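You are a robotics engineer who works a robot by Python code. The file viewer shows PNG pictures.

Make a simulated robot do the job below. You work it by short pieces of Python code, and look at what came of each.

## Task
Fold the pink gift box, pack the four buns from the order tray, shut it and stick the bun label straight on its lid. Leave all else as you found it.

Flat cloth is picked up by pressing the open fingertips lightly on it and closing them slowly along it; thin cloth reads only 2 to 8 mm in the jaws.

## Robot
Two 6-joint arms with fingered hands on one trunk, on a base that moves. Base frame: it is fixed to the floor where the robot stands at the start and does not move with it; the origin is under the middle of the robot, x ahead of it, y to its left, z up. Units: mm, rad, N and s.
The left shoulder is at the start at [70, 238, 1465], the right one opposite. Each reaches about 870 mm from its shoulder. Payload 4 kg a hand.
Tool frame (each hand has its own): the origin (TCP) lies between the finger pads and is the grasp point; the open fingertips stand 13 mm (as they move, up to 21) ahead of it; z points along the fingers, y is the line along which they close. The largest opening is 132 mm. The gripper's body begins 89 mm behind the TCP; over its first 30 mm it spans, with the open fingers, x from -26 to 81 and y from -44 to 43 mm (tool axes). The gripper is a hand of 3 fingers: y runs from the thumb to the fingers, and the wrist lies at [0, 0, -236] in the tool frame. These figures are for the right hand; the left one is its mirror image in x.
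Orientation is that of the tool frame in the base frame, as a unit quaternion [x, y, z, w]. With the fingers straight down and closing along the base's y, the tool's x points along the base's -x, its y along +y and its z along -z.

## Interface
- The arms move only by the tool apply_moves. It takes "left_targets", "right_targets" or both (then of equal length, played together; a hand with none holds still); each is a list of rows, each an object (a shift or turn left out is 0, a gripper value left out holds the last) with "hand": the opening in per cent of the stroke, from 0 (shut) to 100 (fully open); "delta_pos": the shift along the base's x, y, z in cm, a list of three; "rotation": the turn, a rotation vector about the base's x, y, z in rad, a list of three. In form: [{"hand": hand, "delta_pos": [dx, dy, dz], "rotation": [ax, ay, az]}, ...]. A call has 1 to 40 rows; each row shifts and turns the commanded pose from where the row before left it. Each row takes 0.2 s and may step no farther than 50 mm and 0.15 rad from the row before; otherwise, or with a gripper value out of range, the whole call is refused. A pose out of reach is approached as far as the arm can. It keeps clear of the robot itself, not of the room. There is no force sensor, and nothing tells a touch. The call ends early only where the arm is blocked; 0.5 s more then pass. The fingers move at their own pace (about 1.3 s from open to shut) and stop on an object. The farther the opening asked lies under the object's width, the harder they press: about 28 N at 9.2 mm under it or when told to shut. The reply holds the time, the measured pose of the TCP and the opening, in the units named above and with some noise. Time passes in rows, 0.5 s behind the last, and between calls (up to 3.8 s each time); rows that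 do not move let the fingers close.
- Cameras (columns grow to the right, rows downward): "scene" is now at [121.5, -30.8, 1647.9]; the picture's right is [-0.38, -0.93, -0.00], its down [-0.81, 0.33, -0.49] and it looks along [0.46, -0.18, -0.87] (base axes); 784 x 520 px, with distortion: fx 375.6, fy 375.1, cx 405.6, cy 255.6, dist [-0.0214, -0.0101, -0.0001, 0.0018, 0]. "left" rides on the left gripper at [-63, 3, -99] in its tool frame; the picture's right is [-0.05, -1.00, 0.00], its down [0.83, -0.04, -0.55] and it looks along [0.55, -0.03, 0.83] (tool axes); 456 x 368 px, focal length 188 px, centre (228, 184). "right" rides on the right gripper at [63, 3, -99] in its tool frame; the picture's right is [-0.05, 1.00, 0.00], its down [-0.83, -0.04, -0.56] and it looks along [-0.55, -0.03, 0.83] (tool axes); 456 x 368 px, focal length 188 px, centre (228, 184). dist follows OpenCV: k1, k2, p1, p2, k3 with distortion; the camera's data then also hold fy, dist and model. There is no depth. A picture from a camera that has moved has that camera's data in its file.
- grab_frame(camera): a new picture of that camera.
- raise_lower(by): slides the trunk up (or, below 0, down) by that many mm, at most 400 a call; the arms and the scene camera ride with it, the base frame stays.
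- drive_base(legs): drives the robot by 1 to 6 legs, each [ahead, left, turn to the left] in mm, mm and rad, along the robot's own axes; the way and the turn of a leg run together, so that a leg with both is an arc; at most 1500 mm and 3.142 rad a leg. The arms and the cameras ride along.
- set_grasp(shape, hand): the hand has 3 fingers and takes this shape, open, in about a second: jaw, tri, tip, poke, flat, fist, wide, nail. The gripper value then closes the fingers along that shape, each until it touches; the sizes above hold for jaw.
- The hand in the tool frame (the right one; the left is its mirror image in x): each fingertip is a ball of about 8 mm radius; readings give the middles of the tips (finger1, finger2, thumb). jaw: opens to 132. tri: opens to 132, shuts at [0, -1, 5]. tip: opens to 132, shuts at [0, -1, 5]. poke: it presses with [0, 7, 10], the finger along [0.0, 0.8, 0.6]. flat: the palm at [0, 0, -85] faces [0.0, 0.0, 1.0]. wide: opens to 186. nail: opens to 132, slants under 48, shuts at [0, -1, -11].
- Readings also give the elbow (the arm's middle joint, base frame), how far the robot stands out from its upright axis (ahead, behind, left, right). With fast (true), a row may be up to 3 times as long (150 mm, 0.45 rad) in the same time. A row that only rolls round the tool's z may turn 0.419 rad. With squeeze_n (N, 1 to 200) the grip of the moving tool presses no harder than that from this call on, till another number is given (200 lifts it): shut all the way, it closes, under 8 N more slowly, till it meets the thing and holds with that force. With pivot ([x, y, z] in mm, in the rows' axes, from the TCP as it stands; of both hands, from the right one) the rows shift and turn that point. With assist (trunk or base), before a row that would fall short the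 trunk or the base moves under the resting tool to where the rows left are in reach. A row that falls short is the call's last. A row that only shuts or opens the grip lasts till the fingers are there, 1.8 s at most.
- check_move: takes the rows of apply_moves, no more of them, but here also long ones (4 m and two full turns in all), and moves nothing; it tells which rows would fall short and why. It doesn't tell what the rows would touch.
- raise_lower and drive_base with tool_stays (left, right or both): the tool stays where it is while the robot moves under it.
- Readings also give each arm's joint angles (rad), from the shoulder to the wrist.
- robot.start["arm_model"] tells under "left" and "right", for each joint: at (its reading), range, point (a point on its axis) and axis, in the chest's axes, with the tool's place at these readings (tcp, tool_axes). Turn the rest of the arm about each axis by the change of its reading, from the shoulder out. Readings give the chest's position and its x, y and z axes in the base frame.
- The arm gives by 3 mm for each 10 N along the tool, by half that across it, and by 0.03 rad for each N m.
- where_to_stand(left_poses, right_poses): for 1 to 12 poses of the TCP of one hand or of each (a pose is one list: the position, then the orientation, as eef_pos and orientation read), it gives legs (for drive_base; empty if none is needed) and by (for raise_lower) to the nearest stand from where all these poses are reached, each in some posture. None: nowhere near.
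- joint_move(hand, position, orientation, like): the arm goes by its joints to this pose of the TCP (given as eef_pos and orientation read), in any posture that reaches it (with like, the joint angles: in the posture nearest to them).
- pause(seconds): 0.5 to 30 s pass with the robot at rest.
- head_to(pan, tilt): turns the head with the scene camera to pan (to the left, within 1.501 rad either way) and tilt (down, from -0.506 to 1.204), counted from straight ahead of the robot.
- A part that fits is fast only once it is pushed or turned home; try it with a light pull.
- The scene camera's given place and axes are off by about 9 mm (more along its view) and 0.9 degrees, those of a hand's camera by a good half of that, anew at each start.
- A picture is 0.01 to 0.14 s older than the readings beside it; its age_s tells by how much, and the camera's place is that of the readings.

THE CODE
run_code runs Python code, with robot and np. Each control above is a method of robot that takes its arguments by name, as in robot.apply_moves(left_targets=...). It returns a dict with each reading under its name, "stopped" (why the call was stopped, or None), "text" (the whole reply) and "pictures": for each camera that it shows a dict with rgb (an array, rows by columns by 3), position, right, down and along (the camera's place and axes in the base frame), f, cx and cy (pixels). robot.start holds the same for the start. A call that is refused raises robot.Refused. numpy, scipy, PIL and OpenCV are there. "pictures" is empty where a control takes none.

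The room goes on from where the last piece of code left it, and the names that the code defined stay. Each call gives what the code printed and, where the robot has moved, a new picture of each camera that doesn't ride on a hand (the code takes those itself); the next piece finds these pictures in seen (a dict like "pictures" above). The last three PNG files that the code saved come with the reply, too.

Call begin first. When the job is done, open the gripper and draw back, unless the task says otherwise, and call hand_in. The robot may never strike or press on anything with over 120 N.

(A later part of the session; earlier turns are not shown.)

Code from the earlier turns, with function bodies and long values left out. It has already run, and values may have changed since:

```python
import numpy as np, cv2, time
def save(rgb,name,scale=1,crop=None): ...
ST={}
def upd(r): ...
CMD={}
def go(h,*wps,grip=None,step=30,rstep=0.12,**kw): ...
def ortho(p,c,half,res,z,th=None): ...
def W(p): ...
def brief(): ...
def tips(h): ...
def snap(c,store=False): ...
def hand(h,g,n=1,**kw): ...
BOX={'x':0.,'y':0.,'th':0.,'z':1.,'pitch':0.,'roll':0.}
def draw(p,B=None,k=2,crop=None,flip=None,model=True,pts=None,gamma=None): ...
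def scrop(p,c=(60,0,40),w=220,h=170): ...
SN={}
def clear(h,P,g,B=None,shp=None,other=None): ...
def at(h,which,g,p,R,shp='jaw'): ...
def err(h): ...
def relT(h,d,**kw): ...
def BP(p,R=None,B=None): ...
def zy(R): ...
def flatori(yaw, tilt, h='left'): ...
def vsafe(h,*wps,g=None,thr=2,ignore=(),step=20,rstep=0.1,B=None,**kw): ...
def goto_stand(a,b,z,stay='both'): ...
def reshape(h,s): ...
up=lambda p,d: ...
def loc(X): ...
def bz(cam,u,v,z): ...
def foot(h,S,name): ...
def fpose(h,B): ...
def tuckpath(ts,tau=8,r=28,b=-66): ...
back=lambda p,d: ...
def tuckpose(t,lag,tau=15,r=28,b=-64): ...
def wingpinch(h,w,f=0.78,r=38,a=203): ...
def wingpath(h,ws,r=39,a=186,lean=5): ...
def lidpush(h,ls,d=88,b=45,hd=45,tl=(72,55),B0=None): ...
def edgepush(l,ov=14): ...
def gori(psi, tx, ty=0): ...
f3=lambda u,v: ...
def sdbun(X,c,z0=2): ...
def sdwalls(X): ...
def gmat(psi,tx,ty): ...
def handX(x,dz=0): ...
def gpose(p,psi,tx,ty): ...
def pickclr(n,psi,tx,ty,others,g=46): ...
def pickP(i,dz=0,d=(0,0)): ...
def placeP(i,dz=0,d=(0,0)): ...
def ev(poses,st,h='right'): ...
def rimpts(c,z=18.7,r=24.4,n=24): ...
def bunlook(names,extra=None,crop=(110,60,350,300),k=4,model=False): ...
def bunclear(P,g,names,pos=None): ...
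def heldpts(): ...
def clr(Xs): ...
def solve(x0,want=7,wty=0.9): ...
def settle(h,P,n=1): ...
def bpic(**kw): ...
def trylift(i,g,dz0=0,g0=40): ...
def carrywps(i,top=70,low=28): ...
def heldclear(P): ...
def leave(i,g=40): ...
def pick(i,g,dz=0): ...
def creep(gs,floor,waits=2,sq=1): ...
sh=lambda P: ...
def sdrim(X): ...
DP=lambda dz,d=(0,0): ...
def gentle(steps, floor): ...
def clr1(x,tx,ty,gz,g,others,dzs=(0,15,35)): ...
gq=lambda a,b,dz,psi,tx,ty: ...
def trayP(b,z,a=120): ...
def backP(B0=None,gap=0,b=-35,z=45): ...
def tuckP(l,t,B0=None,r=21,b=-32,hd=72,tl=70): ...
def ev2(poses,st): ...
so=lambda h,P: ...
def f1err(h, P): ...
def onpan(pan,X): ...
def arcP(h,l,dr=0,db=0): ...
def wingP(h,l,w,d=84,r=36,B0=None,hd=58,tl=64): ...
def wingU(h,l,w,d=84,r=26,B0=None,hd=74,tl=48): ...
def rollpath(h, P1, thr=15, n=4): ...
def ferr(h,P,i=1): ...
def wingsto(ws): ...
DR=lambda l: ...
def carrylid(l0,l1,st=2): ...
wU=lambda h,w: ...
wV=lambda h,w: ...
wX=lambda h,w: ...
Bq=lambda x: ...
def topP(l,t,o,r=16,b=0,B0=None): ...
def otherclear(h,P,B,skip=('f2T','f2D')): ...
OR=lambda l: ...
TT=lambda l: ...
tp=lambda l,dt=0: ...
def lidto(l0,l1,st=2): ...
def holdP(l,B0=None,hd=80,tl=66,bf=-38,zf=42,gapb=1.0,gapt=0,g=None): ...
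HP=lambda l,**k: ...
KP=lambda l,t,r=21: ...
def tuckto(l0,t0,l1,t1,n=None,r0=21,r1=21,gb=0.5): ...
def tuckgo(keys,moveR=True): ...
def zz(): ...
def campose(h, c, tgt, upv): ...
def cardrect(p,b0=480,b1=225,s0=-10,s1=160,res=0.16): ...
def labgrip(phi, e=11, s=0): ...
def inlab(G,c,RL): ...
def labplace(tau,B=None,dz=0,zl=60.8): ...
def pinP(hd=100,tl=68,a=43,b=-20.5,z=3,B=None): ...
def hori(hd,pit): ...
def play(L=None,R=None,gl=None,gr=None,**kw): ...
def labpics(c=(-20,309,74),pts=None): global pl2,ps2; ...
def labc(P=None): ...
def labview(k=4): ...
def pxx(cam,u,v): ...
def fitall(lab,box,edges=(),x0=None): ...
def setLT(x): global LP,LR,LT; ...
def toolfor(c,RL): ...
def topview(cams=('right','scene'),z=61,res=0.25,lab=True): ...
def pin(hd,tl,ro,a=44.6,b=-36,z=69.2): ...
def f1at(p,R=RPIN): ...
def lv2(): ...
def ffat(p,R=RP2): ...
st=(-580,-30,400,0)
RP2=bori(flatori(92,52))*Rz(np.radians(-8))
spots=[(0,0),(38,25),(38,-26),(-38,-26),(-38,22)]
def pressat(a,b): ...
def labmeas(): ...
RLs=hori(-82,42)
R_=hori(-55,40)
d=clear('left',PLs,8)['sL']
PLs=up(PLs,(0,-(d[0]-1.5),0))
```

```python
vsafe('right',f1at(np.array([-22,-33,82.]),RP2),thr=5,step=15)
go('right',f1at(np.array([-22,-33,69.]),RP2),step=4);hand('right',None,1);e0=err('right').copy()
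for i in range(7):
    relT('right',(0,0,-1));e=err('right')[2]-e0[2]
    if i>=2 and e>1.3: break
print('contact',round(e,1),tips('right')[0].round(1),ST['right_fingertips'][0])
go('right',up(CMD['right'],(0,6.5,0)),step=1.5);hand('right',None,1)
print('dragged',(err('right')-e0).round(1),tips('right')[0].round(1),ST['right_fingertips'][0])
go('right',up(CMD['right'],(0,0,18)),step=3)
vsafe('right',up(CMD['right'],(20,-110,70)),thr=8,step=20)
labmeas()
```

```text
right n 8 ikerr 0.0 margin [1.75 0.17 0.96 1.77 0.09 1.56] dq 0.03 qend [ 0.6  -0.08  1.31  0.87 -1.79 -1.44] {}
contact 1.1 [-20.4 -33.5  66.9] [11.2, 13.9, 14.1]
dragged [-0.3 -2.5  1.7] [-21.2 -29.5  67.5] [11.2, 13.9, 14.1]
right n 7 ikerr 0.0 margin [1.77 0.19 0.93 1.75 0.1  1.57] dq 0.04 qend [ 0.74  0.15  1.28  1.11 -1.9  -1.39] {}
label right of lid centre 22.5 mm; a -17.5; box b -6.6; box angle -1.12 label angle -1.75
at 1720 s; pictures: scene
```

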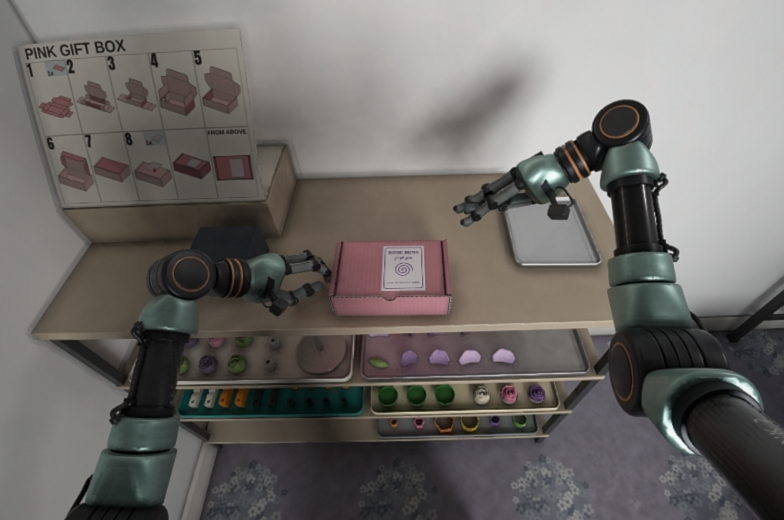

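```python
BOX.update(y=-6.6)
go('left',up(CMD['left'],(-4,10,0)),step=4)
vsafe('left',up(CMD['left'],(-30,10,80)),(W([-110,170,190]),hori(-58,38)),thr=8,step=20)
hand('left',100,1,squeeze_n=200)
vsafe('right',(W([-90,-215,195]),flatori(62,52)),thr=15,step=20)
hand('right',0,1,squeeze_n=200)
reshape('right','jaw');hand('right',100,1)
goto_stand(-660,-30,400,None)
upd(robot.pause(seconds=10))
labmeas();brief()
for c in('left','right','scene'): SN[c]=snap(c)
save(np.hstack([draw(SN['left'],k=2,model=False),draw(SN['right'],k=2,model=False)]),'h.png')
save(draw(SN['scene'],k=7,crop=scrop(SN['scene'],(-15,-5,40),170,120),model=False),'z.png')
tr=np.array([[22,-422,16],[22,-250,16],[222,-250,16],[222,-422,16],[-22,252,74],[-22,372,74],[92,372,74],[92,252,74]],float)
save(draw(SN['scene'],k=2,model=False,pts=tr),'s.png')
```

```text
left n 10 ikerr 0.1 margin [1.22 0.49 0.27 1.38 0.57 2.23] dq 0.15 qend [ 0.07  0.99  2.24  1.48 -1.13 -0.41] {}
right n 7 ikerr 0.0 margin [1.41 0.46 0.39 1.5  0.13 1.75] dq 0.14 qend [ 0.26  0.65  2.13  1.36 -1.48 -0.51] {}
chest [-657.  -31.  397.] [-142.9, -288.9, -0.107]
label right of lid centre 22.4 mm; a -18.0; box b -6.7; box angle -1.12 label angle -1.10
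l [-187.7  171.3  189.8] z [ 0.42 -0.67 -0.62] y [ 0.32 -0.52  0.79] w 131.5 err [0. 0. 0.] 0.0 j [ 0.04  1.06  2.25  1.52 -1.06 -0.42]
r [-164.6 -212.9  197.9] z [ 0.37  0.7  -0.61] y [0.29 0.54 0.79] w 131.5 err [ 0.   0.  -0.1] 0.003 j [ 0.27  0.64  2.13  1.35 -1.49 -0.49]
at 1742 s; pictures: scene, h.png, z.png, s.png
```

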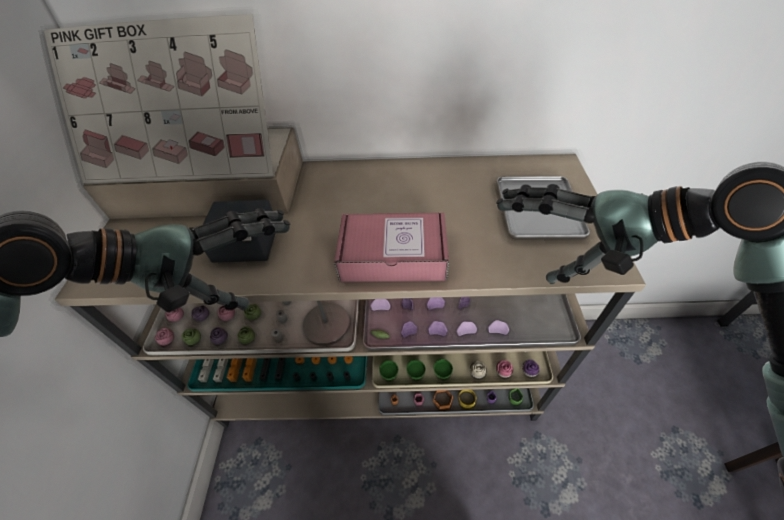

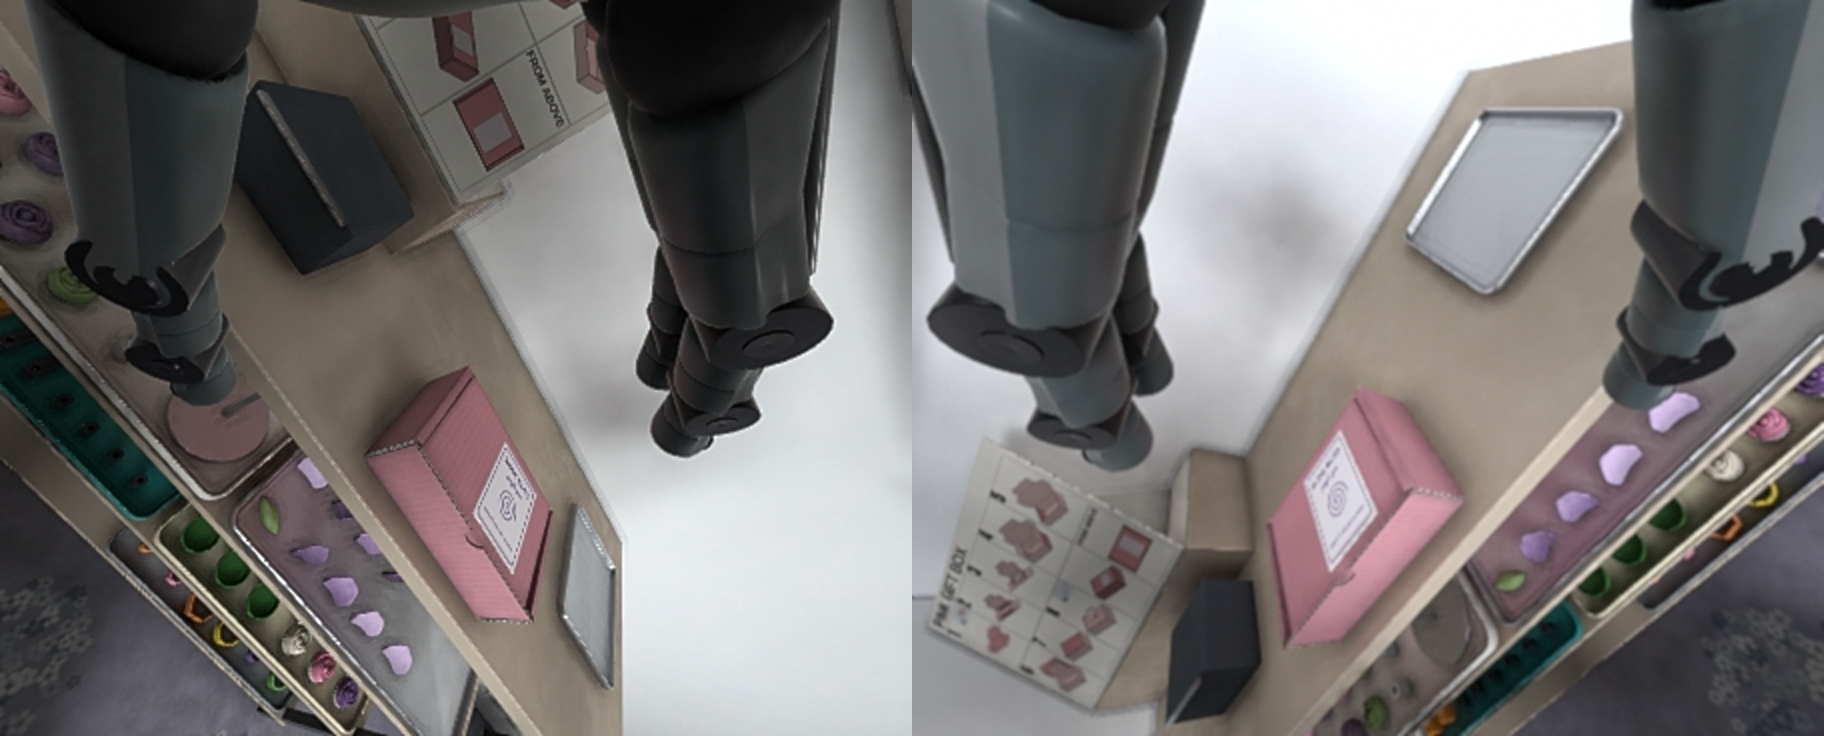

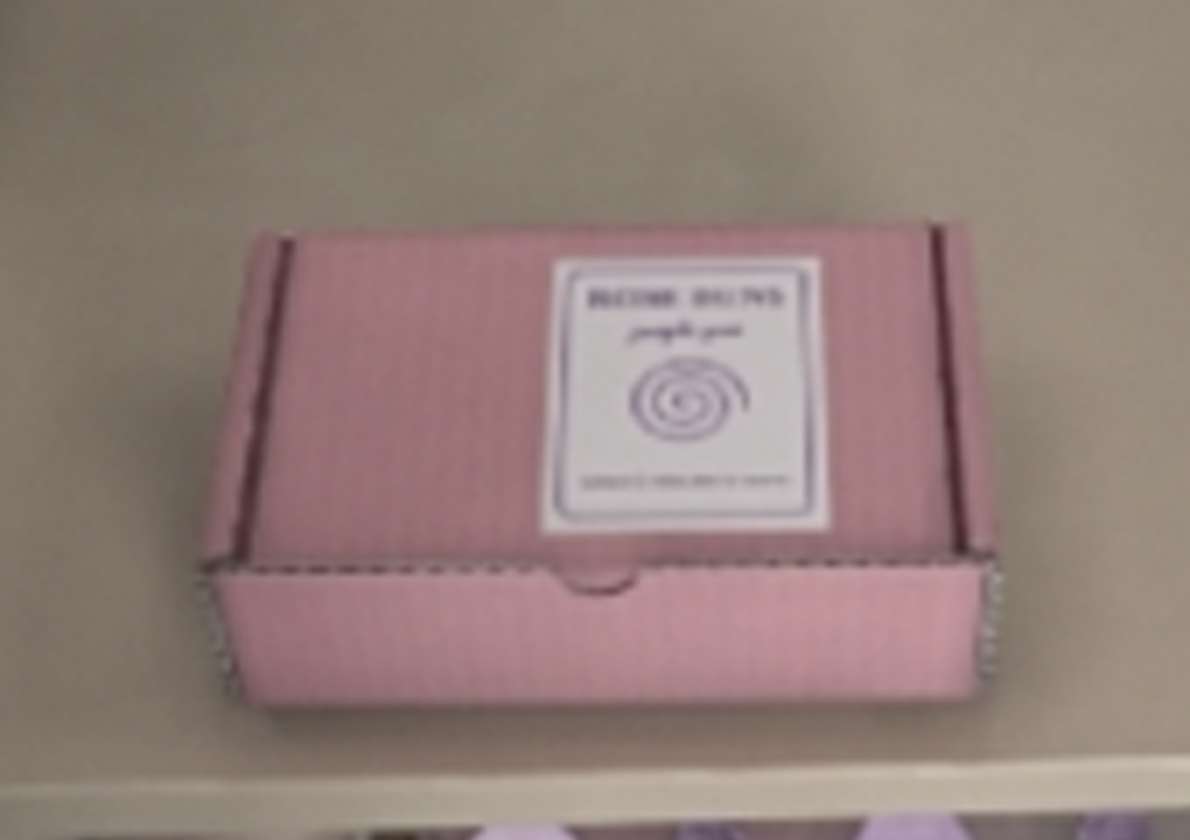

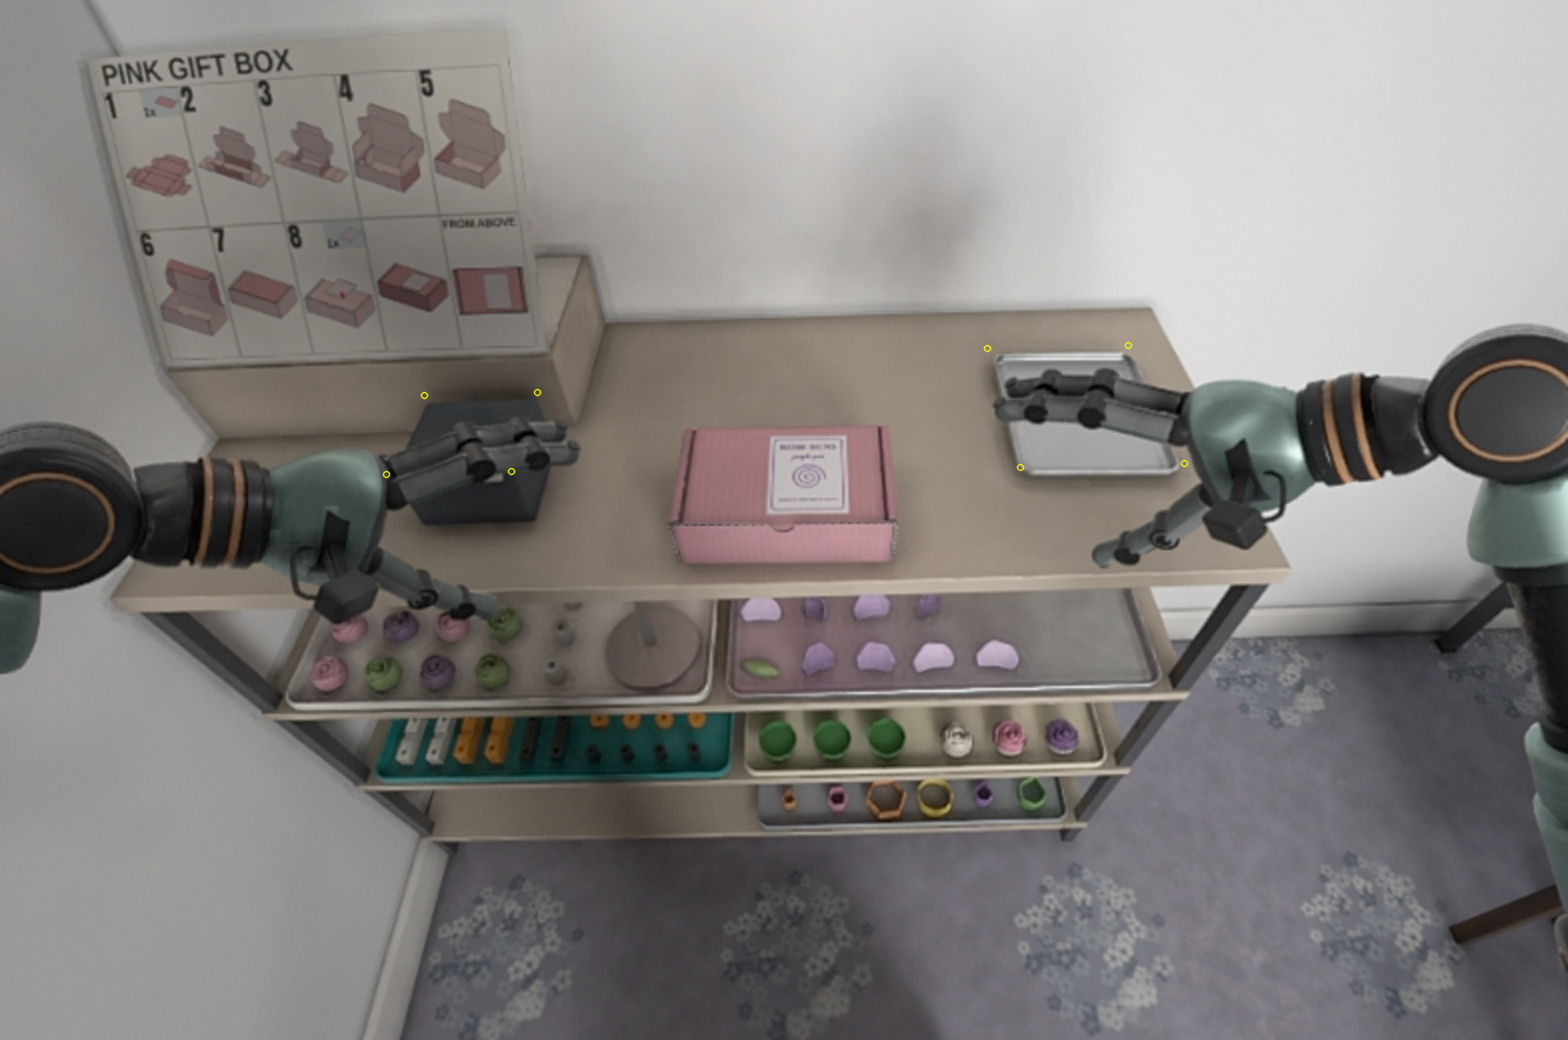

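Request:
hand_in()

```text
Handed in.
```

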